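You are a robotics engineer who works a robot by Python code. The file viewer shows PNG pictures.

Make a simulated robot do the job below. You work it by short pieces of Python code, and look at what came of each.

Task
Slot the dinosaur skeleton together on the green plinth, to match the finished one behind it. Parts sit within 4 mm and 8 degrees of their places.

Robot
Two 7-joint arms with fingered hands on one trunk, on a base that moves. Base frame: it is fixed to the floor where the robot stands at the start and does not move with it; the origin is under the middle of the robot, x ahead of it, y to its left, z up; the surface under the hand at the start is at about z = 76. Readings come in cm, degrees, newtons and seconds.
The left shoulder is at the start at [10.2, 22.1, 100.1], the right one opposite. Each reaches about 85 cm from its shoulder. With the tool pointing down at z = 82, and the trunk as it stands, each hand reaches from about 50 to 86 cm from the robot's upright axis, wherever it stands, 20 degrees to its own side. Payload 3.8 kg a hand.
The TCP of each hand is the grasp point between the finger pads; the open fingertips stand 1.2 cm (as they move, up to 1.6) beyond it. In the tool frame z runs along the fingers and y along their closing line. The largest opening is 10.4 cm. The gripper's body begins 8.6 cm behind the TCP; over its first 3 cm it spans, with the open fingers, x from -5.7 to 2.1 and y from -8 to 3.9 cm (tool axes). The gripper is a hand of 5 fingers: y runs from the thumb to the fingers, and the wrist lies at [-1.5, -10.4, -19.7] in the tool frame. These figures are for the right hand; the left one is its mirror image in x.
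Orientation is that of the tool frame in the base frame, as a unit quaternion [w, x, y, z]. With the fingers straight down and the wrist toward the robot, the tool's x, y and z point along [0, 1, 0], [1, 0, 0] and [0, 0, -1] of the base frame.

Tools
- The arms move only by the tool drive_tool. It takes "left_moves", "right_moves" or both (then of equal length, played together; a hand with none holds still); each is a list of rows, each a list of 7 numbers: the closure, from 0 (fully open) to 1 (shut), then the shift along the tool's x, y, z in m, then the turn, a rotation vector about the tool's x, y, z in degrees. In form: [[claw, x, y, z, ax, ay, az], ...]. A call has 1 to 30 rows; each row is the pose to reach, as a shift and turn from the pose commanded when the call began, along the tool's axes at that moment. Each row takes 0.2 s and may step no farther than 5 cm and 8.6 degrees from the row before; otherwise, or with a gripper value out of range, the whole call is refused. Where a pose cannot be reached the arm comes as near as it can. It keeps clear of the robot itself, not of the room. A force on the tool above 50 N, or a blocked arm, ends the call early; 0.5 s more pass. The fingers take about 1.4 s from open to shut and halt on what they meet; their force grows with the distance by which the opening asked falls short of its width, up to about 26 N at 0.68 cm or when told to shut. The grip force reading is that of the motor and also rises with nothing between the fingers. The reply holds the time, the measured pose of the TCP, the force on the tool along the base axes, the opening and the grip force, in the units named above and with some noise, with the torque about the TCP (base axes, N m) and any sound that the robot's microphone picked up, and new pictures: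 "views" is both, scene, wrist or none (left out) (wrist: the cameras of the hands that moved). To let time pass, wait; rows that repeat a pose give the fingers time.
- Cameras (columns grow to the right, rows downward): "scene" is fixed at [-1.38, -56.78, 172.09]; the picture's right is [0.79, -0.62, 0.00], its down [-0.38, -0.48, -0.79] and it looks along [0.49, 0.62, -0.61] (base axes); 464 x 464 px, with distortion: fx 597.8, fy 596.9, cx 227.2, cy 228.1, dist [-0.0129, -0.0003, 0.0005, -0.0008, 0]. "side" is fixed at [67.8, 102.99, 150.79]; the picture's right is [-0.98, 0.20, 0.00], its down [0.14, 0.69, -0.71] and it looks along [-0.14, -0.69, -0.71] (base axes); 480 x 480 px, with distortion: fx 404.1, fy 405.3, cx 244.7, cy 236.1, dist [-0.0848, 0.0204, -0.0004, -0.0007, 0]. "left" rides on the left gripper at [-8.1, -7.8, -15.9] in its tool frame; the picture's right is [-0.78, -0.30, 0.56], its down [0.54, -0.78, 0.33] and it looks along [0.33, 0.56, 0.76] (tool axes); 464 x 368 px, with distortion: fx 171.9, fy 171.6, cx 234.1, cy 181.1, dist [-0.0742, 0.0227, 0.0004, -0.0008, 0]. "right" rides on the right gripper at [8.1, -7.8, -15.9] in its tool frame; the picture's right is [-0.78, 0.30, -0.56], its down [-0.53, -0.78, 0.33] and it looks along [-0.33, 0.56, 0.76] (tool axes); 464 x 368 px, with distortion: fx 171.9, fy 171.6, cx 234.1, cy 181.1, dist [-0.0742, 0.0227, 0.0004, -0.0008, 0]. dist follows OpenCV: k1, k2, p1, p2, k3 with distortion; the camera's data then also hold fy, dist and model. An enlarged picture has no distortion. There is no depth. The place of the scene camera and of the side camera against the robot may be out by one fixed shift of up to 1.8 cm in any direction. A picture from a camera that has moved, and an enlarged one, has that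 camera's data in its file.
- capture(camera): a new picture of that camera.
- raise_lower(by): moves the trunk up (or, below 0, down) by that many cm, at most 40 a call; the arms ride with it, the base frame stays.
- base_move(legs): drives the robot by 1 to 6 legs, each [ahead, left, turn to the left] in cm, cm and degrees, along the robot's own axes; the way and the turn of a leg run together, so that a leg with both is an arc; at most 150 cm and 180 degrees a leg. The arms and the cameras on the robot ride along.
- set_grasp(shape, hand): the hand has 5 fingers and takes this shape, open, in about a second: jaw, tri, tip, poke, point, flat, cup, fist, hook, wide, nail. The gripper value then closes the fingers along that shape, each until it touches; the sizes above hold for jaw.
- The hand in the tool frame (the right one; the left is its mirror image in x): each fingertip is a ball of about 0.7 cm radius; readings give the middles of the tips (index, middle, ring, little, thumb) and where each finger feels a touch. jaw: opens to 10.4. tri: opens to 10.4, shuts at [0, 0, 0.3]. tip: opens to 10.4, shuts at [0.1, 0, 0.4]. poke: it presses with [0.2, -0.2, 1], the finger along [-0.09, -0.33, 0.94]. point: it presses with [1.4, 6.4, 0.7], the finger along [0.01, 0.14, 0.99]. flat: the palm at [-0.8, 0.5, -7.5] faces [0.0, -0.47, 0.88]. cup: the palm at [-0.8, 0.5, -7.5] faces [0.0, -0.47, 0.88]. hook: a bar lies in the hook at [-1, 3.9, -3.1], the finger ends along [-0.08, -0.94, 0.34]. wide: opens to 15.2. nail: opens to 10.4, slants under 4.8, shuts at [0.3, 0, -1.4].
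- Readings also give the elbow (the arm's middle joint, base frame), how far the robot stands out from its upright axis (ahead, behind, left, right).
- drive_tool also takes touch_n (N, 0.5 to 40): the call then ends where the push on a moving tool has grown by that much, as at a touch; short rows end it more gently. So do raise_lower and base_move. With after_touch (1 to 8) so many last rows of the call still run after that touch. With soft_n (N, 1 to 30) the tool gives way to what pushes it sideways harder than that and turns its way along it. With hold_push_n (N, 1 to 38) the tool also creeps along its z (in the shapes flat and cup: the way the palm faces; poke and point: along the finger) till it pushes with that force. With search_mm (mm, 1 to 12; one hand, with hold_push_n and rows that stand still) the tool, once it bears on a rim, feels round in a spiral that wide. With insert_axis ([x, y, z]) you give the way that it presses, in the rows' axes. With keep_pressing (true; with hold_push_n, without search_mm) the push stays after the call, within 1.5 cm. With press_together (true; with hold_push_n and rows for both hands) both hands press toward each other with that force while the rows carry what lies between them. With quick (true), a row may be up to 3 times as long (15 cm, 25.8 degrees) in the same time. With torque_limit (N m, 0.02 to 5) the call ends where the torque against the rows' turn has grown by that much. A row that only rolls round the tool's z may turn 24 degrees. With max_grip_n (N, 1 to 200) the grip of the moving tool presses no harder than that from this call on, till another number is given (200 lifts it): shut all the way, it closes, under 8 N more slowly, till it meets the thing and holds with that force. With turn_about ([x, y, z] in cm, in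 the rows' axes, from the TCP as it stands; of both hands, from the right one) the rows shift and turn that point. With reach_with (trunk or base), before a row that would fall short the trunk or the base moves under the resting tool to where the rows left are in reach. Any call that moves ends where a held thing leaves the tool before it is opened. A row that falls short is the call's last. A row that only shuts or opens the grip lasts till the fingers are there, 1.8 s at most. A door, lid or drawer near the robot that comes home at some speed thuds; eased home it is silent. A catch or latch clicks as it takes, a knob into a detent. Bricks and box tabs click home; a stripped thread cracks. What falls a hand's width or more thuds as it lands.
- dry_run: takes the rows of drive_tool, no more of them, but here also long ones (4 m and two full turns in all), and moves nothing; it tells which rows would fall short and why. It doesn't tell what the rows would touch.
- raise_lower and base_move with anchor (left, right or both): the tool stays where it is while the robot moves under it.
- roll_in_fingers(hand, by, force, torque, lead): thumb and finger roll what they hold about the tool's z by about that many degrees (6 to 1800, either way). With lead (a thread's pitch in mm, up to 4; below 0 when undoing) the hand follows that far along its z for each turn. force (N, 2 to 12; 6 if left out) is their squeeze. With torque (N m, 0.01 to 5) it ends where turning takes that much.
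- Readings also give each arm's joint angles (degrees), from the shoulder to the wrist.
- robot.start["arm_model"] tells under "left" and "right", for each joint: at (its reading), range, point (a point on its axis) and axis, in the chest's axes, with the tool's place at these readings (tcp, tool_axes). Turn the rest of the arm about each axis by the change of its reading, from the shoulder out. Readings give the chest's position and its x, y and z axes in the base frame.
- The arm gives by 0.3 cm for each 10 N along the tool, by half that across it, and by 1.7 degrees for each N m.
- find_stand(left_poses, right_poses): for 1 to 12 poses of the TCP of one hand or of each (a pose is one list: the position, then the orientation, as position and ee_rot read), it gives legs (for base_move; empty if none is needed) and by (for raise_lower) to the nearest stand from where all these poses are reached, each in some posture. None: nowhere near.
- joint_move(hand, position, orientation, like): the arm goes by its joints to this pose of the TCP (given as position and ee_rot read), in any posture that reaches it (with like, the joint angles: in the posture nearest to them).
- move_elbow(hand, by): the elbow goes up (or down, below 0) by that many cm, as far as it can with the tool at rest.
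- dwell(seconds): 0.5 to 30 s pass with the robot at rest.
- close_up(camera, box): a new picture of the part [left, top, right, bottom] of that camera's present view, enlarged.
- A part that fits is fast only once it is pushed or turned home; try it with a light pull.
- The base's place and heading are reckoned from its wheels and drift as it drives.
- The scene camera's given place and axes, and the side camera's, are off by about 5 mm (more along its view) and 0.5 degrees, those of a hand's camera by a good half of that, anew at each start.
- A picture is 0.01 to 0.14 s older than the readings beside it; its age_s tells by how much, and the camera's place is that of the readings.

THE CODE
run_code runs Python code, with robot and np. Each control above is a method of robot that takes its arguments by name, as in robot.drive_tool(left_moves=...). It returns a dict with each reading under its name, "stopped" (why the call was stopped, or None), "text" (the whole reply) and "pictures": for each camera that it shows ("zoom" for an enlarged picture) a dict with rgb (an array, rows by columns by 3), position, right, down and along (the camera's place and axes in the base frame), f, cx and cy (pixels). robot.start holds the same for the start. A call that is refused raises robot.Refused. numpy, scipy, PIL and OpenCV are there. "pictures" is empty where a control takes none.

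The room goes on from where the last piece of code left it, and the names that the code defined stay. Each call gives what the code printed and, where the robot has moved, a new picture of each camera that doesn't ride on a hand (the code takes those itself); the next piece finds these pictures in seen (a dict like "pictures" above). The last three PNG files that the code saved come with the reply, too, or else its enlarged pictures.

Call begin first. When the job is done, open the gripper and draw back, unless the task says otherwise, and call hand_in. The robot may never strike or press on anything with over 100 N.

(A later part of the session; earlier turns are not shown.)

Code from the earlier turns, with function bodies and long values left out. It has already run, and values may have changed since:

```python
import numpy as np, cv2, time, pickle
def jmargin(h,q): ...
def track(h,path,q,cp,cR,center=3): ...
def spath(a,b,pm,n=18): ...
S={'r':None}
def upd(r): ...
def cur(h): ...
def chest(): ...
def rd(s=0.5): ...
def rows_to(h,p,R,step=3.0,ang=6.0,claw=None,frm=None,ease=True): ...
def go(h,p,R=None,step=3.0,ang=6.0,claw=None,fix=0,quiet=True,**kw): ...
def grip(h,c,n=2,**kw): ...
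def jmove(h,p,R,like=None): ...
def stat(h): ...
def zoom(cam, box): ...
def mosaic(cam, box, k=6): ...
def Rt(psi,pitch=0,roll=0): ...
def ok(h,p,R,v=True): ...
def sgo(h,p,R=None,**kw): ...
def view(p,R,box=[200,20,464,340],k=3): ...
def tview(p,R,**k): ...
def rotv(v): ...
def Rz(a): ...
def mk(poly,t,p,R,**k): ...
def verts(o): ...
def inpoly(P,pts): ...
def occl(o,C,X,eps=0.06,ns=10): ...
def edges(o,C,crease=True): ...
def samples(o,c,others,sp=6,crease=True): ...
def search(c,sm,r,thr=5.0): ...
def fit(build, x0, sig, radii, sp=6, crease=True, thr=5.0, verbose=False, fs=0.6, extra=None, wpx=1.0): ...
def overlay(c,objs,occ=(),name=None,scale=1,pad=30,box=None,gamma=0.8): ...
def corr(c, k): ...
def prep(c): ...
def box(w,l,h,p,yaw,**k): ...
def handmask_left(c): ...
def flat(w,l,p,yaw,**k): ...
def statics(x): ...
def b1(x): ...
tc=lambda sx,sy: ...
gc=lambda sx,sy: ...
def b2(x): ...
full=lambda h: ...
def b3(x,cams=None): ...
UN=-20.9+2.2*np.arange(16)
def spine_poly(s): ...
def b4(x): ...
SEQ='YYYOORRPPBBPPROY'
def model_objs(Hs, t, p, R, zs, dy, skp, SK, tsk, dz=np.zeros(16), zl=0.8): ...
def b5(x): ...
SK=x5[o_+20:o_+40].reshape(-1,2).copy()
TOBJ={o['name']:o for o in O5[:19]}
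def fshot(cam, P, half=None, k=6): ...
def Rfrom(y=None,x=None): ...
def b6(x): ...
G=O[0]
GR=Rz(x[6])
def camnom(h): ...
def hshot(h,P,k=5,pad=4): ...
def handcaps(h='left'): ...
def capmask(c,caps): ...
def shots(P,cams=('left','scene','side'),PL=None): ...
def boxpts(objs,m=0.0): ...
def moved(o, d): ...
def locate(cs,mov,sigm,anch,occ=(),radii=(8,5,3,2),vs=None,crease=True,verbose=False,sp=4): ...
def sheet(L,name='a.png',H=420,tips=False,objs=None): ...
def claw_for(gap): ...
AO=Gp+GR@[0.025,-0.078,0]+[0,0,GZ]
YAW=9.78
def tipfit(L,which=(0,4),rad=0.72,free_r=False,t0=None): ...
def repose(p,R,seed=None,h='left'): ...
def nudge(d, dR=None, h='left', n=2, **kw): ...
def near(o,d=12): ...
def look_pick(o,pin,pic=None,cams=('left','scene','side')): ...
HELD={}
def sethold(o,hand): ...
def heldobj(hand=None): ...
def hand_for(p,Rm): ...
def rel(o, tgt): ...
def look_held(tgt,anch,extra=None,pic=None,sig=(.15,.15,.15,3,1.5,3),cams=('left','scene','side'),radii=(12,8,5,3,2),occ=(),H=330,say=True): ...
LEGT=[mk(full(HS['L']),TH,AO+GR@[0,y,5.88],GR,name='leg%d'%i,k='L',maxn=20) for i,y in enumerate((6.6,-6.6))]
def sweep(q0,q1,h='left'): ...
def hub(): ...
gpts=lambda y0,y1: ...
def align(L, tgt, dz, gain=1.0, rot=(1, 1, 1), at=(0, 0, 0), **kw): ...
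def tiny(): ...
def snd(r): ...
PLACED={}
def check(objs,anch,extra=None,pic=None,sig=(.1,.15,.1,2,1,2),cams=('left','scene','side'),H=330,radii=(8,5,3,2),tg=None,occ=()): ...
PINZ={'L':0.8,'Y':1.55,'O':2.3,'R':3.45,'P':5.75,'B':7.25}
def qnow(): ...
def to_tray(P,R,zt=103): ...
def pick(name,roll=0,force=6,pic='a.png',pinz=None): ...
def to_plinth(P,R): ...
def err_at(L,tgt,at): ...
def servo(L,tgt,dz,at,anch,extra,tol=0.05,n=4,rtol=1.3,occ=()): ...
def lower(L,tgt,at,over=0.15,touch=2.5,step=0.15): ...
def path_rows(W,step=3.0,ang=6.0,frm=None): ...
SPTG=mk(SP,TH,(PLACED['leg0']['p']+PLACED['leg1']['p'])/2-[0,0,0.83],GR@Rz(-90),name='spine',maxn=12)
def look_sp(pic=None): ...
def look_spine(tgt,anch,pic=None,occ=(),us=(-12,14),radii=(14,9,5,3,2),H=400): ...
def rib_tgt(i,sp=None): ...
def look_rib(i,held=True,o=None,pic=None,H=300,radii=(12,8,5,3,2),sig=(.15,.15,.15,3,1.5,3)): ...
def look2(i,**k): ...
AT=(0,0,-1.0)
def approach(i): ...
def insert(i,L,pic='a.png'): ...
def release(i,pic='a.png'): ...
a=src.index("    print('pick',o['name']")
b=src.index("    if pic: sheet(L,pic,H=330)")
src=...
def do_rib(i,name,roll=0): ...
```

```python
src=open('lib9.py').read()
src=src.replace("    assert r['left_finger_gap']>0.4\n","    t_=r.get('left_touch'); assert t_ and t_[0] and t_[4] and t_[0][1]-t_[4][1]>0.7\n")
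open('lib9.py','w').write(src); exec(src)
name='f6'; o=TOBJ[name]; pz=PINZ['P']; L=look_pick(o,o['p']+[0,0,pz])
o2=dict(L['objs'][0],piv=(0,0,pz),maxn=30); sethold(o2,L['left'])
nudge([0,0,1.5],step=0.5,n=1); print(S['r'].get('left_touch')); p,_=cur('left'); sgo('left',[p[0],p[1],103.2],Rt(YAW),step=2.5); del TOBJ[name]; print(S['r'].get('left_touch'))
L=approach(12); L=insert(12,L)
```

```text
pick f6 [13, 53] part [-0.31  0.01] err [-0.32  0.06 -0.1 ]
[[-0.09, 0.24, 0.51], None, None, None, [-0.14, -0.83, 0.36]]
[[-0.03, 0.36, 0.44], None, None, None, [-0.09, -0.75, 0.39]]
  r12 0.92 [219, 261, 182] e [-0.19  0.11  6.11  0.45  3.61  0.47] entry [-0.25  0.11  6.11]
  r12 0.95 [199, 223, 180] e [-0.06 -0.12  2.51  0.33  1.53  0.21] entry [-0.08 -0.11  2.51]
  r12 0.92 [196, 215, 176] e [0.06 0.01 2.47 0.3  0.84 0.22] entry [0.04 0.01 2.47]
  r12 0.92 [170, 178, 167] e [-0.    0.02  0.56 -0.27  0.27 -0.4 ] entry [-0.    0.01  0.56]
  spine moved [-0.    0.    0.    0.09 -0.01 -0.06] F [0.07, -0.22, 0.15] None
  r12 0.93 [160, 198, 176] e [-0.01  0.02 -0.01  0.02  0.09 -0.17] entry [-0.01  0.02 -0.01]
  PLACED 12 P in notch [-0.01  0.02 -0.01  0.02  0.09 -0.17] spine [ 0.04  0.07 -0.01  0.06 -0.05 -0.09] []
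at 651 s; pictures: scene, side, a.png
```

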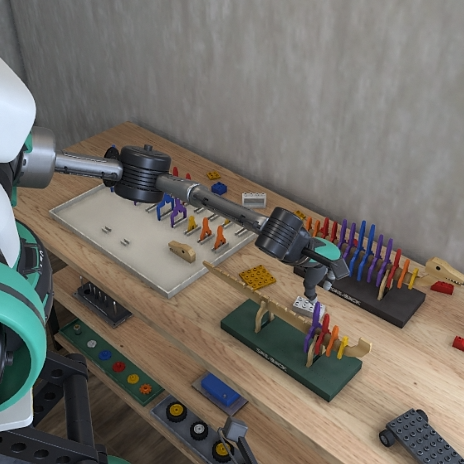

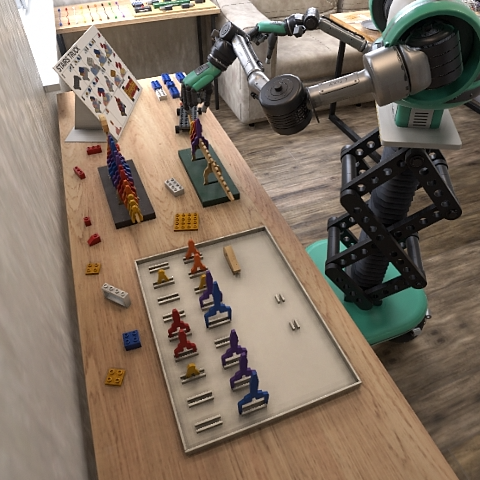

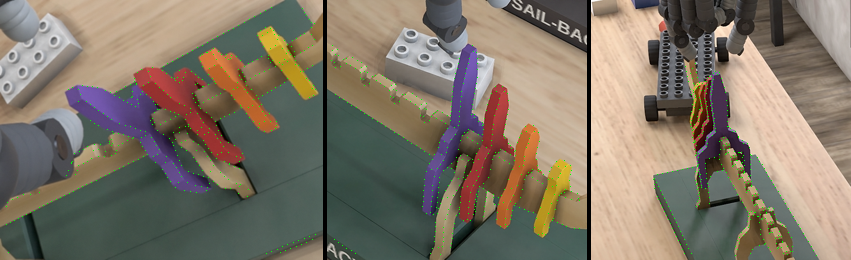

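```python
L=do_rib(11,'n2')
```

```text
pick n2 [62, 44] part [0.   0.01] err [-0.04  0.14 -2.37]
 pick n2 [54, 21] part [-0.  0.] err [-0.06  0.06 -0.03]
 grip 0.76 6.2 [[-0.07, 0.45, 0.48], None, None, None, [-0.08, -0.76, 0.43]]
 lifted gap 0.76 [ 59. 119. -69. 100.  92. -42.  20.]
 hub [ 62.  82. -44. 115.  59. -87.  60.]
  r11 0.90 [210, 244, 167] e [-0.1  -0.04  6.29  0.1   2.33 -1.39] entry [-0.14 -0.04  6.29]
  r11 0.91 [167, 206, 195] e [-0.01 -0.    2.55  0.05  1.36 -0.58] entry [-0.03 -0.    2.55]
  r11 0.92 [164, 172, 165] e [-0.01 -0.    0.55  0.02  1.16 -0.22] entry [-0.03 -0.    0.55]
  spine moved [ 0.    0.    0.    0.1  -0.01 -0.09] F [-0.32, -0.06, -0.06] None
  r11 0.95 [154, 202, 188] e [ 0.01 -0.   -0.    0.11  0.07 -0.79] entry [ 0.01  0.   -0.  ]
  PLACED 11 P in notch [ 0.01 -0.   -0.    0.11  0.07 -0.79] spine [ 0.04  0.07 -0.01  0.06 -0.05 -0.13] []
at 702 s; pictures: scene, side, a.png
```

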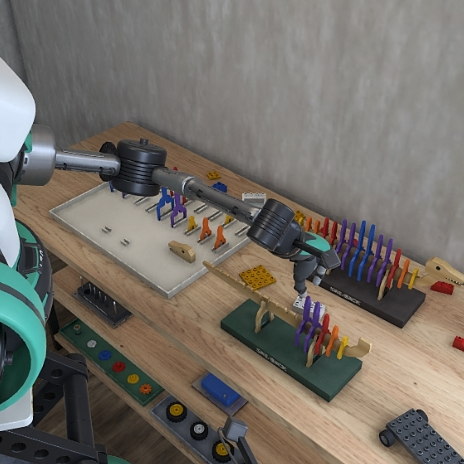

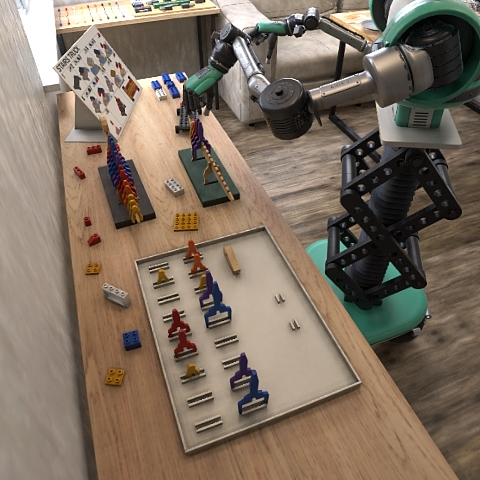

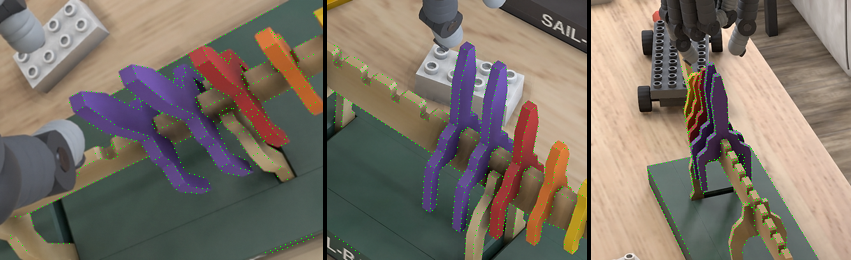

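```python
L=do_rib(10,'n0')
```

```text
pick n0 [72, 44] part [ 0. -0.] err [-0.02 -0.07 -2.45]
 pick n0 [72, 34] part [-0. -0.] err [-0.04  0.06 -0.08]
 pick n0 [72, 41] part [-0.  0.] err [ 0.01 -0.03  0.01]
 grip 0.34 5.9 [[-0.11, 0.33, 0.46], None, None, None, [0.07, -0.86, 0.44]]
 lifted gap 0.17 [ 65. 119. -74.  84. 107. -46.  -4.]
 hub [ 64.  82. -47. 115.  60. -86.  60.]
  r10 0.93 [232, 300, 229] e [-0.16  0.24  6.69  0.92  0.26 -2.45] entry [-0.16  0.26  6.69]
  r10 0.92 [207, 244, 227] e [-0.09 -0.18  2.6   0.29  1.57 -0.97] entry [-0.12 -0.18  2.6 ]
  r10 0.92 [199, 236, 228] e [ 0.01  0.01  2.57  0.21  0.57 -0.97] entry [0.   0.02 2.57]
  r10 0.91 [185, 204, 215] e [ 0.02 -0.    0.5   0.38  1.1  -0.79] entry [-0.    0.01  0.5 ]
  spine moved [ 0.   -0.    0.   -0.   -0.01 -0.11] F [-0.19, -0.28, -0.15] None
  r10 0.95 [184, 204, 215] e [ 0.    0.02 -0.01  0.09  0.05  1.32] entry [ 0.    0.02 -0.01]
  PLACED 10 B in notch [ 0.    0.02 -0.01  0.09  0.05  1.32] spine [ 0.04  0.07 -0.01  0.04 -0.05 -0.12] []
at 761 s; pictures: scene, side, a.png
```

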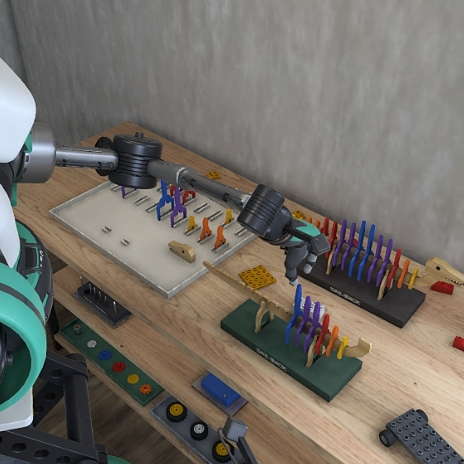

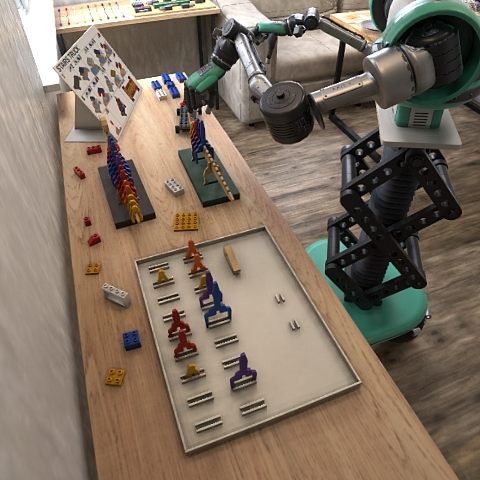

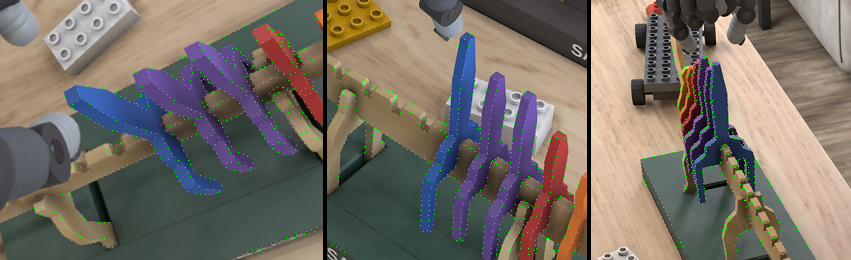

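```python
L=do_rib(9,'n4')
```

```text
pick n4 [72, 42] part [0. 0.] err [ 0.1  -0.11 -2.45]
 pick n4 [61, 41] part [0. 0.] err [ 0.05 -0.03 -0.04]
 grip 0.53 6.2 [[-0.08, 0.29, 0.47], None, None, None, [0.0, -0.86, 0.42]]
 lifted gap 0.53 [ 57. 114. -59. 110.  79. -52.  41.]
 hub [ 62.  81. -45. 115.  59. -87.  60.]
  r9 0.24 [66, 63, 57] e [-0.33  0.06  7.02 -0.36  0.17 -4.53] entry [-0.33  0.05  7.02]
  r9 0.89 [243, 298, 203] e [-0.7   0.09  6.95  0.76  2.95 -1.99] entry [-0.75  0.1   6.95]
  r9 0.94 [185, 235, 243] e [-0.    0.04  2.56  1.07  1.29 -0.86] entry [-0.03  0.06  2.56]
  r9 0.92 [178, 198, 204] e [ 0.02 -0.    0.5   1.59  1.36 -0.71] entry [0.   0.02 0.5 ]
  spine moved [-0.   -0.   -0.    0.    0.   -0.11] F [-0.1, 0.13, -0.24] None
  r9 0.95 [173, 206, 214] e [ 0.01  0.01 -0.01  0.07  0.04  0.06] entry [ 0.01  0.01 -0.01]
  PLACED 9 B in notch [ 0.01  0.01 -0.01  0.07  0.04  0.06] spine [ 0.04  0.07 -0.02  0.   -0.05 -0.1 ] []
at 815 s; pictures: scene, side, a.png
```

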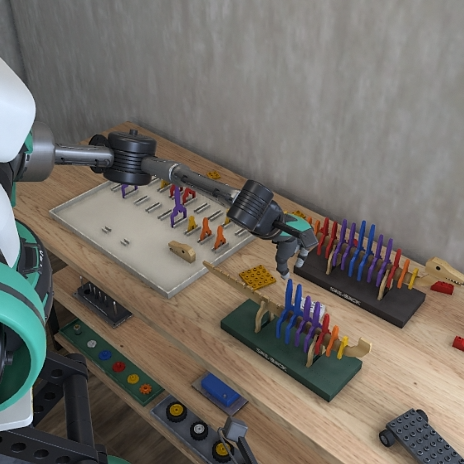

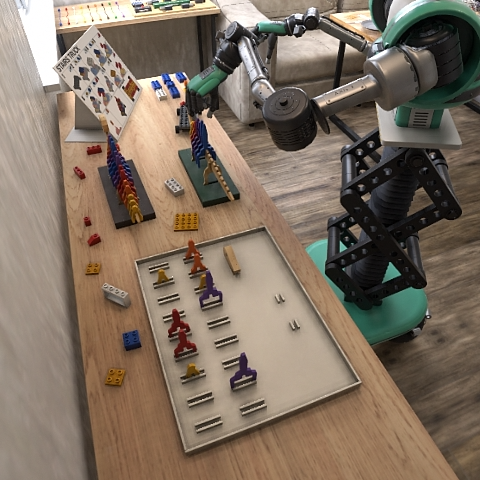

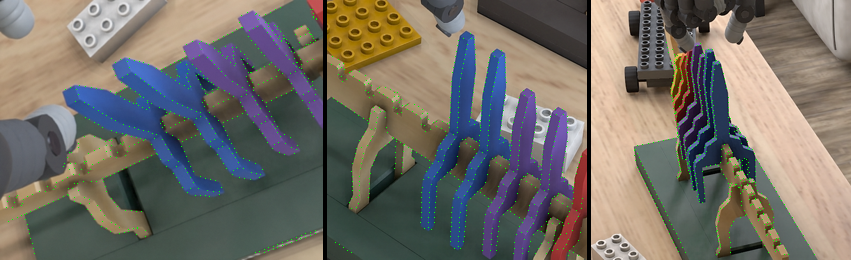

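```python
src=open('lib11.py').read().replace("assert np.linalg.norm(e[:2])<0.8 and","assert np.linalg.norm(e[:2])<1.2 and").replace("radii=(12,8,5,3,2),sig=(.15","radii=(16,12,8,5,3,2),sig=(.15")
open('lib11.py','w').write(src); exec(src)
L=do_rib(8,'n5')
```

```text
left stopped: None err 0.44 cm 0.46 deg [64.46, 50.3, 92.76] [ 48. 103. -67. 111.  56. -42.  62.] [-0.3, 0.4, 0.0]
 pick n5 [71, 46] part [0.   0.01] err [ 0.01 -0.14 -2.18]
 pick n5 [68, 21] part [0.   0.01] err [-0.14 -0.01 -0.1 ]
 pick n5 [51, 25] part [0. 0.] err [ 0.02 -0.02  0.03]
 grip 0.74 5.9 [[-0.03, 0.4, 0.51], None, None, None, [-0.01, -0.82, 0.47]]
 lifted gap 0.7 [ 56. 109. -57. 114.  71. -55.  51.]
 hub [ 63.  81. -45. 115.  59. -86.  60.]
  r8 0.22 [48, 41, 53] e [-0.3  -0.01  6.5  -4.23 -0.33 -4.01] entry [-0.3  -0.08  6.5 ]
  r8 0.25 [46, 57, 58] e [ -0.38  -0.01   6.54  -2.88  -1.52 -10.24] entry [-0.36 -0.06  6.54]
  r8 0.24 [38, 58, 58] e [ -0.37  -0.03   6.49  -3.52  -1.45 -12.18] entry [-0.36 -0.09  6.5 ]
Traceback (most recent call last):
  File "code67", line 4, in <module>
    L=do_rib(8,'n5')
  File "code60", line 8, in do_rib
    pick(name,roll=roll); L=approach(i); L=insert(i,L); pickle.dump((PLACED,TOBJ),open('state.pkl','wb')); return L
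                            ~~~~~~~~^^^
RuntimeError: poor fit
at 852 s; pictures: scene, side, a.png
```

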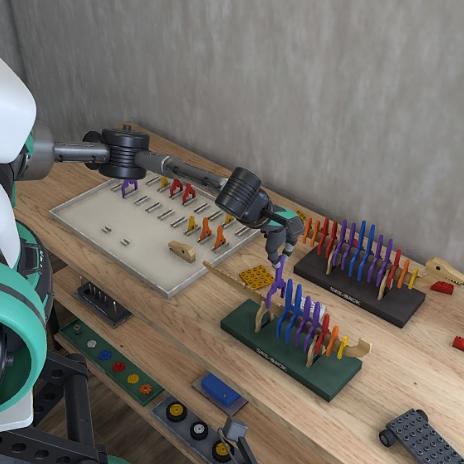

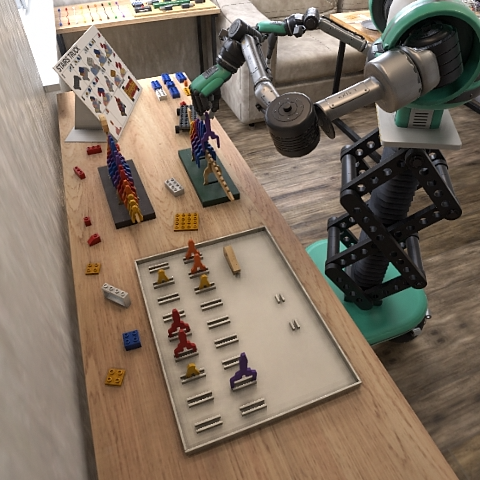

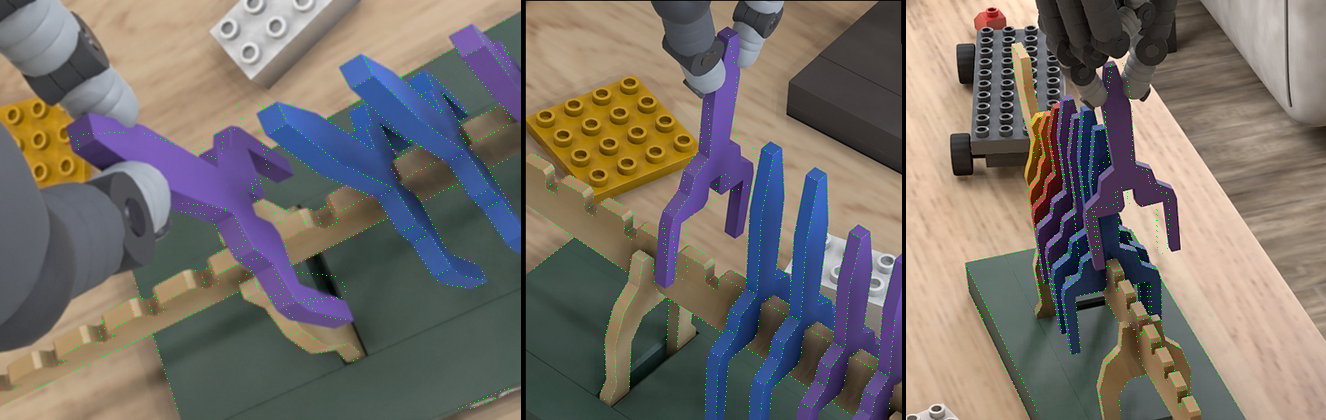

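```python
src=r'''
def look_rib(i,held=True,o=None,pic=None,H=300,radii=(12,8,5,3,2),sig=(.15,.15,.15,3,1.5,3)):
    t=rib_tgt(i); o0=heldobj() if held else (t if o is None else o); sp=PLACED['spine']
    P=np.vstack([boxpts([o0],0.6),[sp['p']+sp['R']@[UN[i]+a,s,w] for a in(-3.5,3.5) for s in(-2,2) for w in(-1,4)]])
    cs=shots(P); o0=heldobj() if held else o0
    oth=[v for n,v in PLACED.items() if n not in('spine',t['name']) and np.linalg.norm(v['p']-t['p'])<14]
    best=None
    for d in [(0,0,0,0,0,0),(0,0,0,0,3.5,0),(0,0,0,0,-3.5,0),(0,0,0,0,7,0),(0,0,0,4,2,0),(0,0,0,-4,2,0),(0,0,0,4,5,0),(0,0,0,-4,5,0),(-.3,0,0,0,4,0),(0,0,0,0,10,0),(0,0,.5,0,0,0),(0,0,1,0,0,0)]:
        L=locate(cs,[moved(o0,np.array(d,float)),dict(sp,piv=(UN[i],0,2),maxn=12)],list(sig)+[.05,.04,.02,.7,.05,.15],[G]+oth,radii=radii)
        per=L['inf']['per']; L['fr']=[(sum(a[3] for a in per if a[0]==c and a[1]==0),sum(a[2] for a in per if a[0]==c and a[1]==0)) for c in range(len(cs))]
        L['ratio']=sum(a for a,b in L['fr'])/max(1,sum(b for a,b in L['fr']))
        if best is None or L['ratio']>best['ratio']: best=L
        if best['ratio']>0.78: break
    L=best; L['tgt']=t=rib_tgt(i,L['objs'][1]); o2=L['objs'][0]; L['e']=rel(o2,t); L['sp']=rel(L['objs'][1],SPTG)
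    if held and L['ratio']>0.72: sethold(o2,L['left'])
    print('  r%d'%i,'%.2f'%L['ratio'],[a for a,b in L['fr']],'e',np.round(L['e'],2),'entry',np.round(err_at(L,t,(0,0,-1.0)),2))
    if pic: sheet(L,pic,H=H)
    return L
def hover(i):
    for n in range(3):
        L=look2(i); e=err_at(L,L['tgt'],AT); a=L['e'][3:]; assert np.linalg.norm(e[:2])<1.5 and np.abs(a).max()<12
        align(L,L['tgt'],e[2],gain=0.75,rot=tuple(float(abs(v)>1.3) for v in a),at=AT,n=1)
        if np.linalg.norm(e[:2])<0.5 and np.abs(a).max()<4: break
    r=nudge([0,0,2.55-e[2]],step=0.6,touch_n=3); assert not r['stopped']
    for n in range(5):
        L=look2(i); e=err_at(L,L['tgt'],AT); a=L['e'][3:]
        if np.abs(e[:2]).max()<0.07 and np.abs(a).max()<2.6 and e[2]>2.15: return L
        assert np.linalg.norm(e[:2])<0.6
        align(L,L['tgt'],2.5,gain=0.6,rot=tuple(float(abs(v)>1.5) for v in a),at=AT)
    assert np.abs(e[:2]).max()<0.12 and np.abs(a).max()<4
    return L
def approach(i):
    t=rib_tgt(i); foot=t['poly'][:,1].min(); dz=max(87.6-t['p'][2]-foot,3.2); R=Rt(YAW)
    p=t['p']+[0,0,dz]-R@HELD['p']
    to_plinth(p+GR@[0,3.5,1.0],R); sgo('left',p,R,step=1.0); return hover(i)
'''
open('lib12.py','w').write(src); exec(src)
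HELD['R']=Rt(YAW).T@GR; HELD['p']=np.array([-0.06,-0.2,0.3])-HELD['R']@np.array([0,0,PINZ['P']])
L=hover(8); L=insert(8,L)
```

```text
r8 0.91 [219, 251, 189] e [-0.66  0.18  6.37  0.73  3.62 -1.34] entry [-0.73  0.19  6.38]
  r8 0.92 [198, 221, 196] e [-0.02 -0.09  6.39  0.71  0.95 -0.86] entry [-0.04 -0.08  6.39]
  r8 0.91 [179, 185, 198] e [ 0.03  0.04  2.59  0.68  1.   -0.74] entry [0.01 0.05 2.59]
  r8 0.92 [173, 180, 144] e [ 0.   -0.01  0.48  0.94  1.   -0.67] entry [-0.01  0.01  0.48]
  spine moved [ 0.   -0.01 -0.   -0.01 -0.   -0.06] F [-0.3, 0.06, -0.09] None
  r8 0.92 [157, 189, 169] e [ 0.    0.   -0.01  0.12 -0.03 -0.38] entry [ 0.    0.   -0.01]
  PLACED 8 P in notch [ 0.    0.   -0.01  0.12 -0.03 -0.38] spine [ 0.04  0.06 -0.01 -0.04 -0.05 -0.06] []
at 877 s; pictures: scene, side, a.png
```

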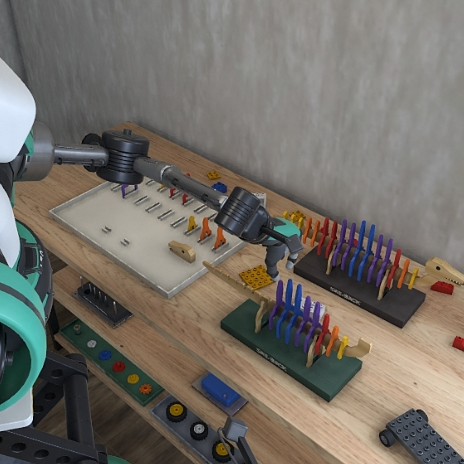

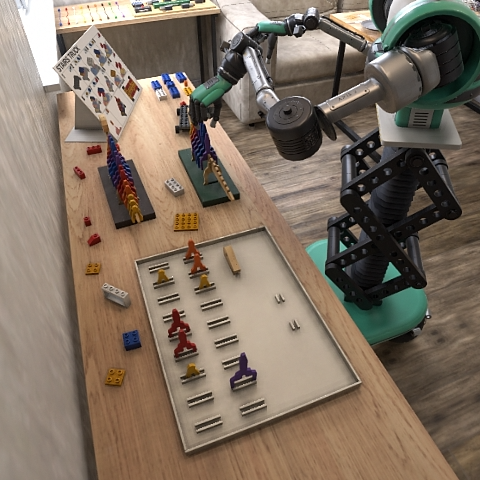

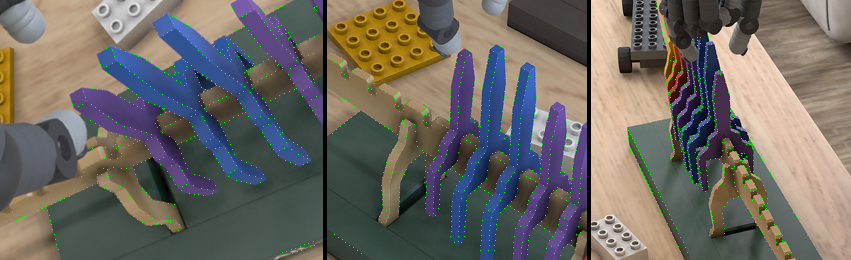

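```python
L=do_rib(7,'n1')
```

```text
pick n1 [70, 44] part [-0. -0.] err [ 0.13 -0.07 -2.38]
 pick n1 [67, 43] part [ 0. -0.] err [0.06 0.11 0.06]
 pick n1 [59, 37] part [0. 0.] err [ 0.03 -0.05  0.01]
 grip 0.59 6.0 [[-0.1, 0.42, 0.51], None, None, None, [-0.08, -0.79, 0.38]]
 lifted gap 0.66 [ 64. 119. -73.  92. 100. -42.   7.]
 hub [ 66.  82. -49. 115.  59. -86.  61.]
  r7 0.90 [221, 243, 176] e [-0.53  0.17  6.63  0.32  2.53 -2.53] entry [-0.58  0.17  6.63]
  r7 0.92 [225, 236, 185] e [-0.26 -0.12  6.69 -0.38  3.92 -0.66] entry [-0.33 -0.13  6.69]
  r7 0.90 [171, 180, 191] e [-0.01 -0.1   2.53 -0.86  0.66  1.86] entry [-0.02 -0.11  2.53]
  r7 0.89 [180, 168, 193] e [ 0.04  0.09  2.48 -0.56  0.2  -0.47] entry [0.03 0.08 2.48]
  r7 0.92 [181, 187, 190] e [-0.01 -0.01  2.51 -0.54  0.16 -0.45] entry [-0.01 -0.02  2.51]
  r7 0.91 [173, 156, 147] e [-0.01  0.02  0.6  -0.93  0.22 -0.26] entry [-0.01  0.    0.6 ]
  spine moved [-0.   -0.01 -0.    0.02 -0.   -0.1 ] F [0.46, -0.07, 0.01] None
  r7 0.95 [175, 190, 160] e [ 0.02  0.01 -0.01  0.08 -0.02 -0.05] entry [ 0.02  0.01 -0.01]
  PLACED 7 P in notch [ 0.02  0.01 -0.01  0.08 -0.02 -0.05] spine [ 0.04  0.06 -0.02 -0.04 -0.05 -0.18] []
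at 936 s; pictures: scene, side, a.png
```

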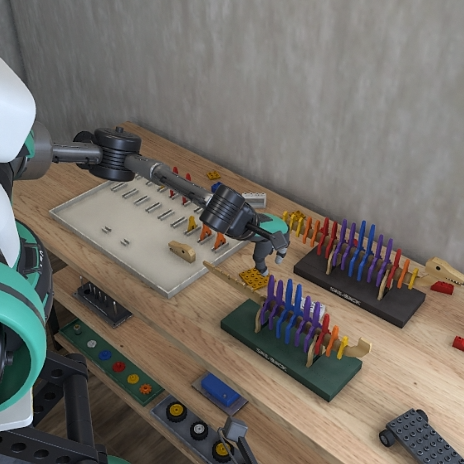

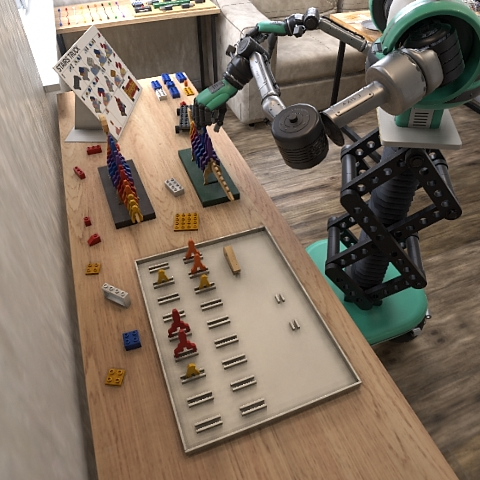

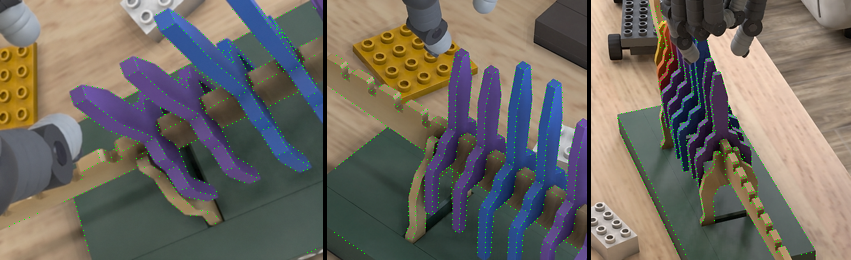

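```python
L=do_rib(6,'f3')
```

```text
left stopped: None err 0.42 cm 0.26 deg [64.37, 31.84, 103.1] [ 59.  78. -51. 120.  51. -85.  70.] [0.1, -0.3, -0.3]
 pick f3 [66, 46] part [0.   0.01] err [ 0.03 -0.03 -3.  ]
 pick f3 [67, 40] part [0.   0.01] err [-0.02  0.01  0.06]
 grip 0.46 5.7 [[-0.13, 0.44, 0.47], None, None, None, [-0.03, -0.96, 0.2]]
 lifted gap 0.45 [ 50.  99. -56.  84.  82. -46.  26.]
 hub [ 61.  81. -44. 115.  59. -87.  60.]
  r6 0.87 [148, 126, 127] e [-0.26 -0.31  5.94 -0.1   0.65 -1.04] entry [-0.27 -0.31  5.94]
  r6 0.88 [135, 125, 123] e [-0.01  0.    2.55  0.03  1.08 -2.17] entry [-0.03  0.    2.56]
  r6 0.87 [118, 106, 106] e [ 0.03 -0.    0.55 -0.41  1.36 -0.64] entry [ 0.   -0.01  0.55]
  spine moved [ 0.   -0.01 -0.01  0.1  -0.01 -0.2 ] F [-0.4, 0.45, 0.0] None
  r6 0.88 [119, 136, 136] e [ 0.02  0.   -0.01  0.16  0.06  0.34] entry [ 0.01  0.01 -0.01]
  PLACED 6 R in notch [ 0.02  0.   -0.01  0.16  0.06  0.34] spine [ 0.04  0.06 -0.03  0.03 -0.04 -0.22] []
at 986 s; pictures: scene, side, a.png
```

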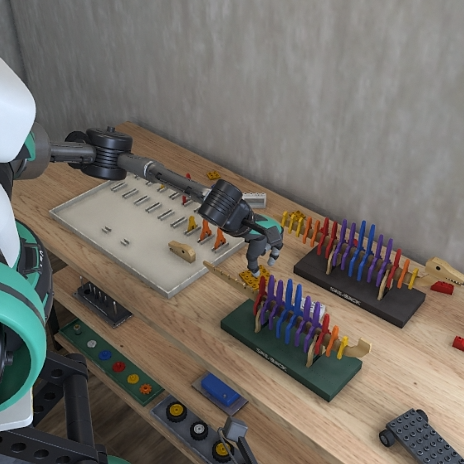

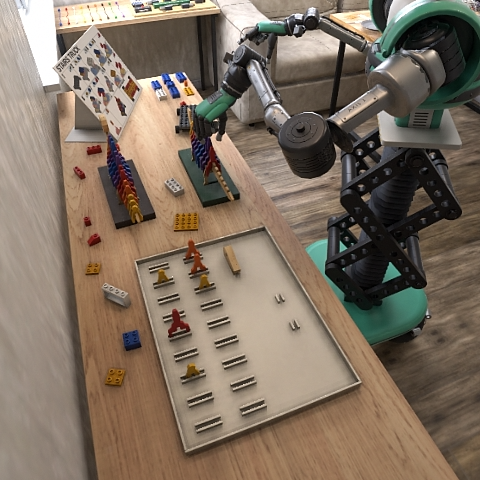

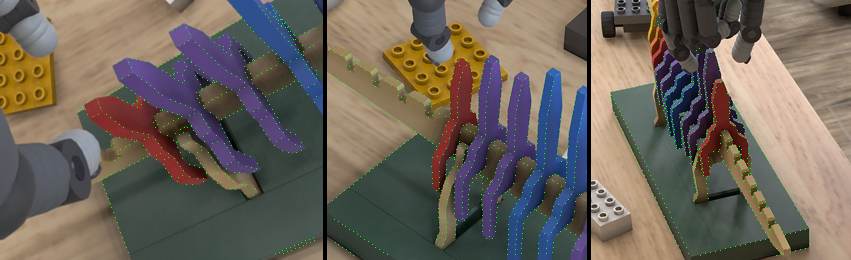

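```python
L=do_rib(5,'f4')
```

```text
pick f4 [74, 46] part [-0. -0.] err [-0.   -0.1  -3.19]
 pick f4 [64, 51] part [-0.  0.] err [ 0.05  0.02 -0.05]
 grip 1.1 6.0 [[-0.14, 0.52, 0.38], None, None, None, [-0.03, -0.92, 0.2]]
 lifted gap 1.1 [ 49.  95. -52.  88.  74. -51.  34.]
 hub [ 60.  81. -44. 115.  59. -86.  60.]
  r5 0.88 [170, 173, 116] e [-0.28  0.07  6.18  0.12  3.03 -0.79] entry [-0.34  0.07  6.18]
  r5 0.88 [156, 129, 125] e [ 0.03  0.08  2.55  0.48  1.21 -0.93] entry [0.01 0.09 2.55]
  r5 0.66 [57, 107, 121] e [ 0.1  -0.04  2.52  0.44 -2.06 -2.81] entry [ 0.13 -0.03  2.52]
  r5 0.90 [140, 124, 127] e [ 0.07 -0.09  2.46  0.13 -0.56 -0.35] entry [ 0.08 -0.08  2.46]
  r5 0.88 [144, 120, 121] e [ 0.01 -0.02  2.53  0.12 -0.53 -0.37] entry [ 0.02 -0.02  2.53]
  r5 0.88 [118, 103, 100] e [-0.02 -0.    0.48  1.24 -1.37 -1.62] entry [0.   0.02 0.48]
  spine moved [ 0.    0.   -0.02  0.17  0.03 -0.18] F [0.27, -0.28, -0.67] None
  r5 0.91 [137, 146, 139] e [-0.02  0.01 -0.01  0.17  0.1  -0.59] entry [-0.02  0.01 -0.01]
  PLACED 5 R in notch [-0.02  0.01 -0.01  0.17  0.1  -0.59] spine [ 0.04  0.06 -0.03  0.12 -0.02 -0.23] []
at 1043 s; pictures: scene, side, a.png
```

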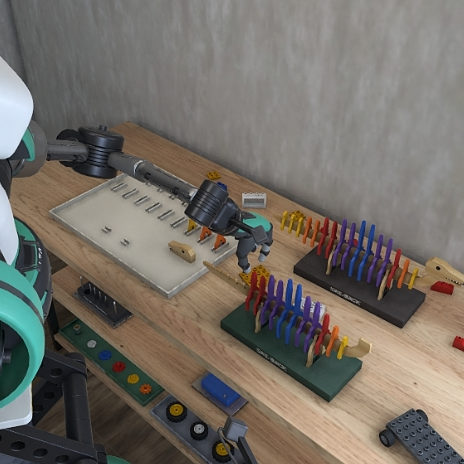

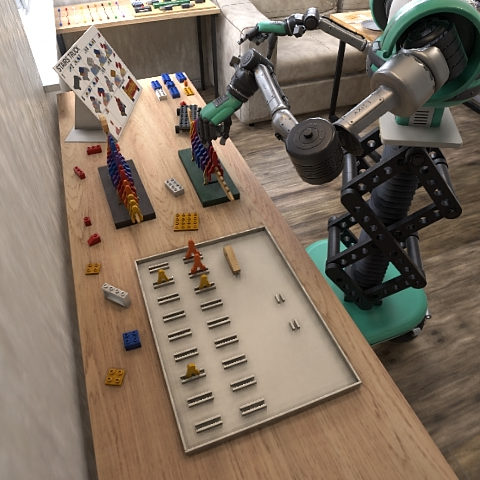

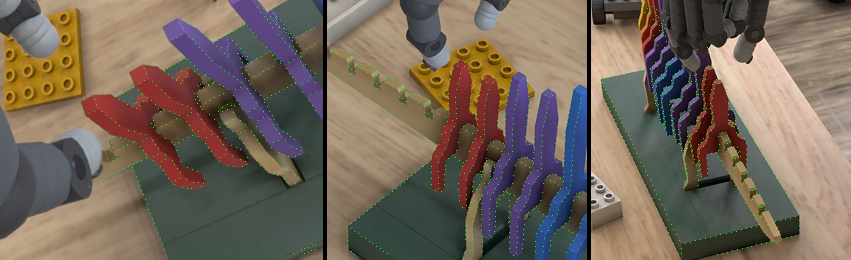

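```python
L=do_rib(4,'n7'); stat('left')
```

```text
pick n7 [84, 60] part [-0. -0.] err [ 0.01 -0.08 -2.58]
 pick n7 [77, 41] part [-0.  0.] err [ 0.04  0.09 -0.02]
 pick n7 [71, 41] part [-0.  0.] err [-0.01 -0.08  0.06]
 pick n7 [74, 41] part [0. 0.] err [-0.09  0.01 -0.01]
 grip 0.5 6.0 [[-0.17, 0.58, 0.36], None, None, None, [0.05, -0.91, 0.33]]
 lifted gap 0.66 [ 45.  90. -50. 115.  53. -64.  66.]
 hub [ 58.  81. -42. 115.  58. -86.  61.]
  r4 0.90 [105, 96, 74] e [-0.04 -0.1   5.25 -0.5   2.19  0.32] entry [-0.08 -0.11  5.25]
  r4 0.89 [113, 85, 72] e [-0.09  0.09  2.59 -0.26  0.57  0.72] entry [-0.09  0.09  2.59]
  r4 0.86 [95, 81, 76] e [-0.    0.03  2.52 -0.03  0.98 -0.19] entry [-0.02  0.03  2.52]
  r4 0.87 [84, 69, 53] e [0.04 0.   0.58 2.08 2.43 1.02] entry [-0.    0.04  0.58]
  spine moved [ 0.01 -0.01 -0.02  0.15  0.03 -0.3 ] F [0.08, -0.01, 0.34] None
  r4 0.90 [93, 97, 84] e [ 0.01 -0.01 -0.    0.28  0.15  0.63] entry [ 0.01 -0.   -0.  ]
  PLACED 4 O in notch [ 0.01 -0.01 -0.    0.28  0.15  0.63] spine [ 0.04  0.04 -0.04  0.22 -0.02 -0.43] []
left [57.44, 13.78, 91.5] [0.008, 0.643, 0.766, 0.012] q [ 56.  44. -68. 116.  25. -98.  91.] elb [41.69, 45.73, 109.3] F [0.7, -0.1, -0.2] gap 2.78 0.0 chest [5.8, 16.32, 122.58]
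at 1098 s; pictures: scene, side, a.png
```

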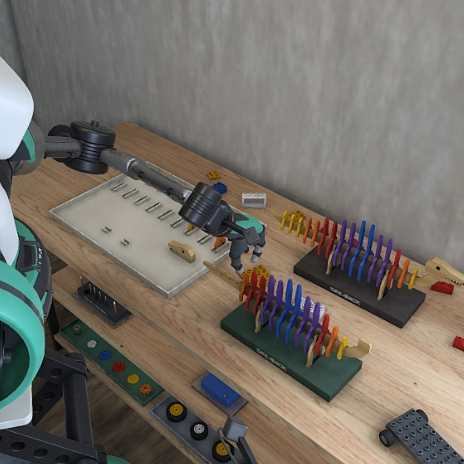

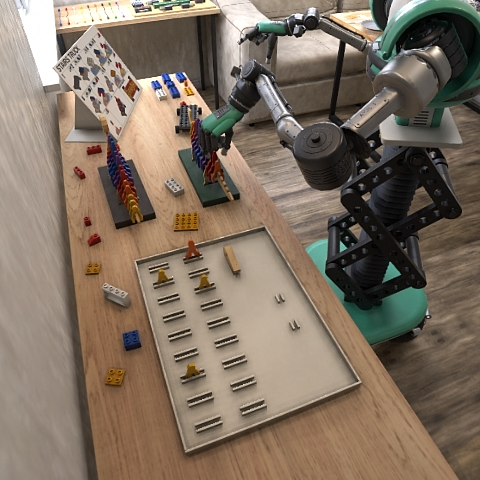

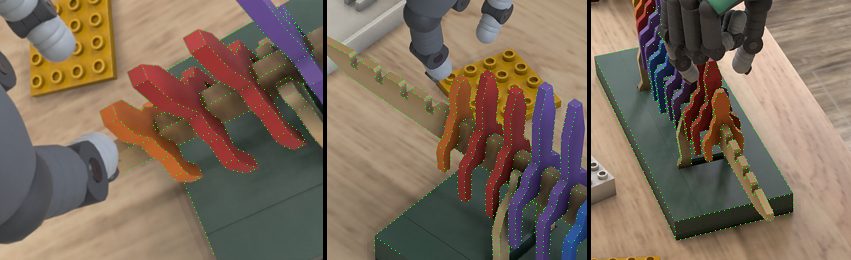

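```python
def nominal(n):
    sp=dict(SPTG,p=AO+[0,0,5.04])
    if n=='spine': return sp
    if n[:3]=='leg': return LEGT[int(n[3])]
    if n=='skull': return mk(SK,1.63,sp['p']+sp['R']@[14.055,0,5.912],sp['R'],name='skull',maxn=25)
    return rib_tgt(int(n[1:]),sp)
def survey(cams=('scene','side'),pic=None,say=True,H=500,PL=None):
    ns=list(PLACED); objs=[dict(PLACED[n],piv=(0,0,0)) for n in ns]
    cs=shots(np.vstack([boxpts(objs,0.5),boxpts([G])]),cams,PL=PL); L=locate(cs,objs,(.08,.08,.08,1,1,1),[G],radii=(5,3,2))
    for n,o in zip(ns,L['objs']): PLACED[n]=o
    per=L['inf']['per']
    for j,n in enumerate(ns):
        if say or n=='spine': print(n,np.round(rel(PLACED[n],nominal(n)),2),sum(a[3] for a in per if a[1]==j),'/',sum(a[2] for a in per if a[1]==j))
    if pic: sheet(L,pic,H=H)
    return L
p,R=cur('left'); sgo('left',[p[0],p[1],100],Rt(YAW)); sgo('left',(64,34,103),Rt(YAW))
L=survey()
L=do_rib(3,'n8')
```

```text
leg1 [-0.04 -0.05 -0.03  0.09 -0.03  0.09] 131 / 146
leg0 [ 0.03 -0.04 -0.01 -0.07  0.19 -0.01] 154 / 164
spine [ 0.07 -0.01 -0.04  0.05 -0.03 -0.46] 605 / 676
r15 [-0.06 -0.05 -0.08  0.09 -0.15 -0.96] 70 / 76
r14 [-0.06 -0.04 -0.06  0.05 -0.07 -0.33] 105 / 125
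r13 [-0.06 -0.05 -0.05  0.07 -0.08 -0.2 ] 156 / 175
r12 [-0.05 -0.03 -0.06 -0.03  0.01 -0.65] 201 / 209
r11 [-0.03 -0.05 -0.04  0.05 -0.05 -1.23] 204 / 207
r10 [-0.03 -0.04 -0.03  0.03 -0.03  0.93] 211 / 225
r9 [-0.   -0.05 -0.03  0.06 -0.05 -0.3 ] 235 / 247
r8 [ 0.02 -0.05 -0.06  0.15 -0.07 -0.66] 218 / 228
r7 [ 0.04 -0.04 -0.05  0.13 -0.07 -0.34] 221 / 226
r6 [ 0.06 -0.06 -0.05  0.2  -0.09 -0.07] 169 / 184
r5 [ 0.05 -0.05 -0.05  0.19 -0.06 -0.97] 235 / 254
r4 [ 0.1  -0.07 -0.05  0.28 -0.1   0.1 ] 184 / 199
 pick n8 [83, 60] part [0. 0.] err [ 0.01  0.06 -2.65]
 pick n8 [85, 51] part [0. 0.] err [-0.01 -0.11  0.03]
 pick n8 [85, 51] part [0. 0.] err [-0.01 -0.11  0.03]
 pick n8 [86, 52] part [0. 0.] err [ 0.06 -0.04 -0.05]
 grip 0.74 6.5 [[-0.09, 0.72, 0.33], None, None, None, [-0.02, -0.62, 0.29]]
 lifted gap 0.75 [ 49.  80. -50. 113.  48. -73.  67.]
  r3 0.92 [126, 111, 76] e [ 0.06 -0.02  5.35  0.03  1.26 -0.36] entry [ 0.03 -0.02  5.35]
  r3 0.86 [102, 87, 69] e [-0.02  0.04  2.62 -0.05  1.42 -0.18] entry [-0.05  0.04  2.62]
  r3 0.91 [87, 66, 57] e [0.03 0.01 0.5  0.31 2.05 0.14] entry [-0.    0.02  0.51]
  spine moved [ 0.   -0.   -0.    0.15  0.02 -0.05] F [0.02, -0.31, 0.29] None
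  r3 0.89 [99, 97, 83] e [ 0.02  0.02 -0.    0.23  0.22  0.5 ] entry [ 0.01  0.03 -0.  ]
  PLACED 3 O in notch [ 0.02  0.02 -0.    0.23  0.22  0.5 ] spine [ 0.05  0.04 -0.05  0.22 -0.01 -0.47] []
at 1149 s; pictures: scene, side, a.png
```

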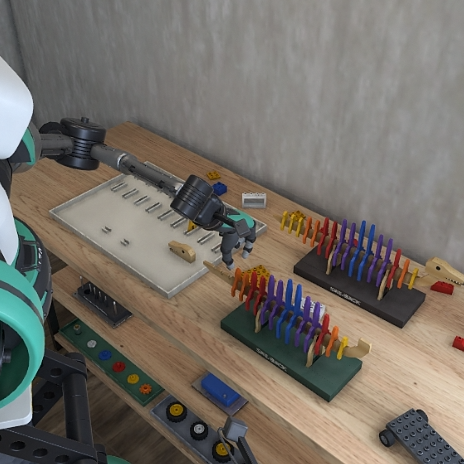

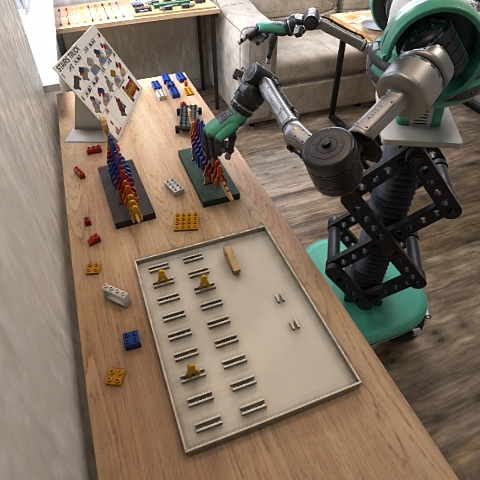

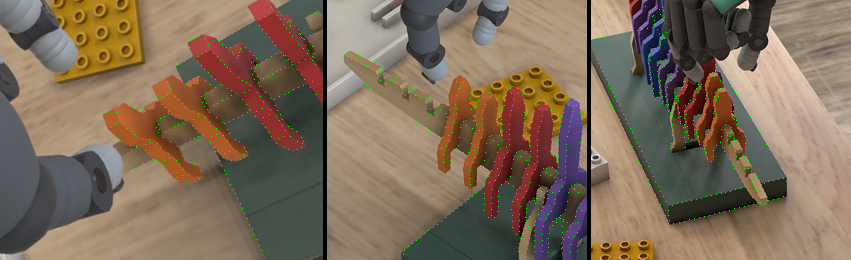

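```python
L=do_rib(2,'n6')
```

```text
pick n6 [65, 48] part [0.   0.01] err [ 0.13 -0.24 -1.98]
 pick n6 [60, 43] part [0.   0.01] err [ 0.05  0.1  -0.02]
 pick n6 [65, 38] part [0.   0.01] err [ 0.04 -0.05 -0.08]
 grip 0.49 5.8 [[-0.1, 0.52, 0.38], None, None, None, [0.01, -0.78, 0.24]]
 lifted gap 0.46 [ 43.  99. -53. 114.  58. -54.  63.]
 hub [ 64.  82. -47. 115.  59. -85.  61.]
  r2 0.91 [84, 66, 41] e [-0.39 -0.1   4.67 -0.04  1.02 -0.43] entry [-0.4  -0.1   4.67]
  r2 0.92 [71, 55, 41] e [ 0.07  0.    2.56 -0.07  0.93 -0.22] entry [0.05 0.   2.56]
  r2 0.86 [46, 33, 26] e [ 0.03  0.02  0.54  1.17  1.75 -0.62] entry [0.   0.04 0.54]
  spine moved [0.01 0.   0.   0.24 0.01 0.01] F [0.06, 0.15, -0.12] None
  r2 0.89 [67, 62, 53] e [ 0.02  0.01 -0.01  0.51  0.07  0.68] entry [ 0.02  0.02 -0.01]
  PLACED 2 Y in notch [ 0.02  0.01 -0.01  0.51  0.07  0.68] spine [ 0.06  0.04 -0.05  0.29 -0.03 -0.47] []
at 1197 s; pictures: scene, side, a.png
```

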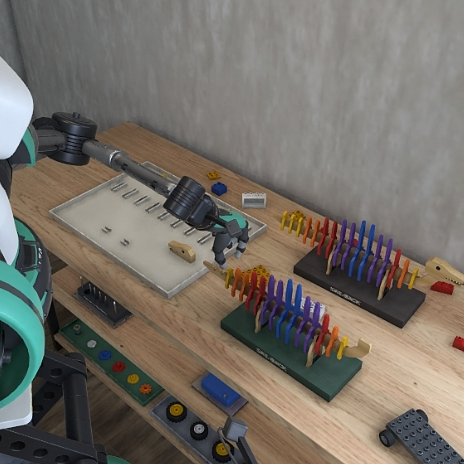

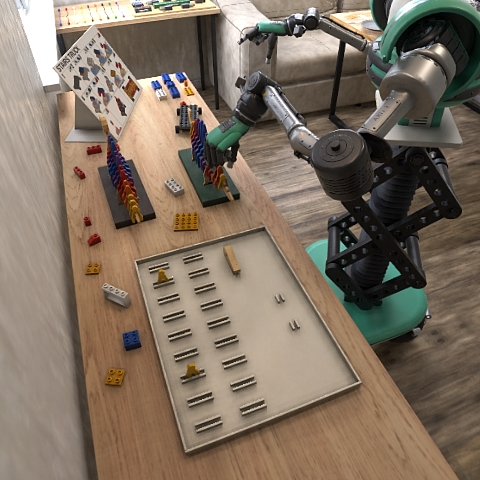

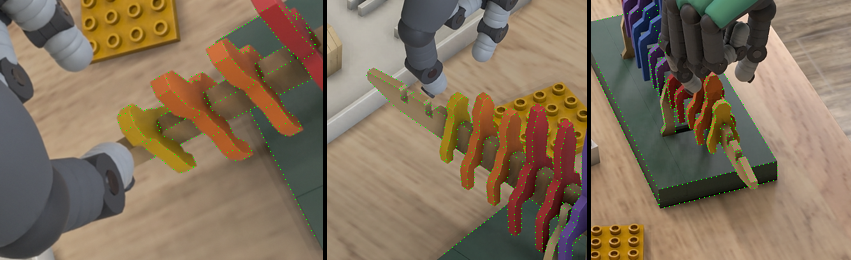

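```python
L=do_rib(1,'f7')
```

```text
pick f7 [64, 43] part [-0.  0.] err [ 0.07  0.04 -2.19]
 pick f7 [61, 47] part [-0.  0.] err [-0.02 -0.04  0.  ]
 grip 0.72 6.2 [[-0.16, 0.5, 0.46], None, None, None, [0.0, -0.84, 0.29]]
 lifted gap 0.72 [ 52.  76. -49.  93.  52. -65.  51.]
  r1 0.95 [80, 68, 44] e [-0.14  0.06  4.76  0.51  2.66 -4.23] entry [-0.19  0.07  4.76]
  r1 0.96 [82, 63, 43] e [ 0.07 -0.02  4.83  0.37  0.48  0.29] entry [ 0.06 -0.01  4.83]
  r1 0.89 [76, 56, 38] e [ 0.02 -0.08  2.49 -0.03  1.29  2.44] entry [-0.   -0.08  2.49]
  r1 0.92 [84, 62, 40] e [0.04 0.02 2.54 0.09 1.23 0.89] entry [0.02 0.02 2.54]
  r1 0.91 [57, 35, 25] e [ 0.02  0.05  0.49 -0.36  0.05  0.77] entry [0.02 0.04 0.49]
  spine moved [ 0.02 -0.03 -0.01  0.33  0.01 -0.18] F [-0.23, -0.04, 0.12] None
  r1 0.86 [67, 59, 55] e [ 0.02  0.01 -0.01  0.36  0.25  0.45] entry [ 0.02  0.01 -0.01]
  PLACED 1 Y in notch [ 0.02  0.01 -0.01  0.36  0.25  0.45] spine [ 0.06  0.04 -0.05  0.41 -0.03 -0.48] []
at 1246 s; pictures: scene, side, a.png
```

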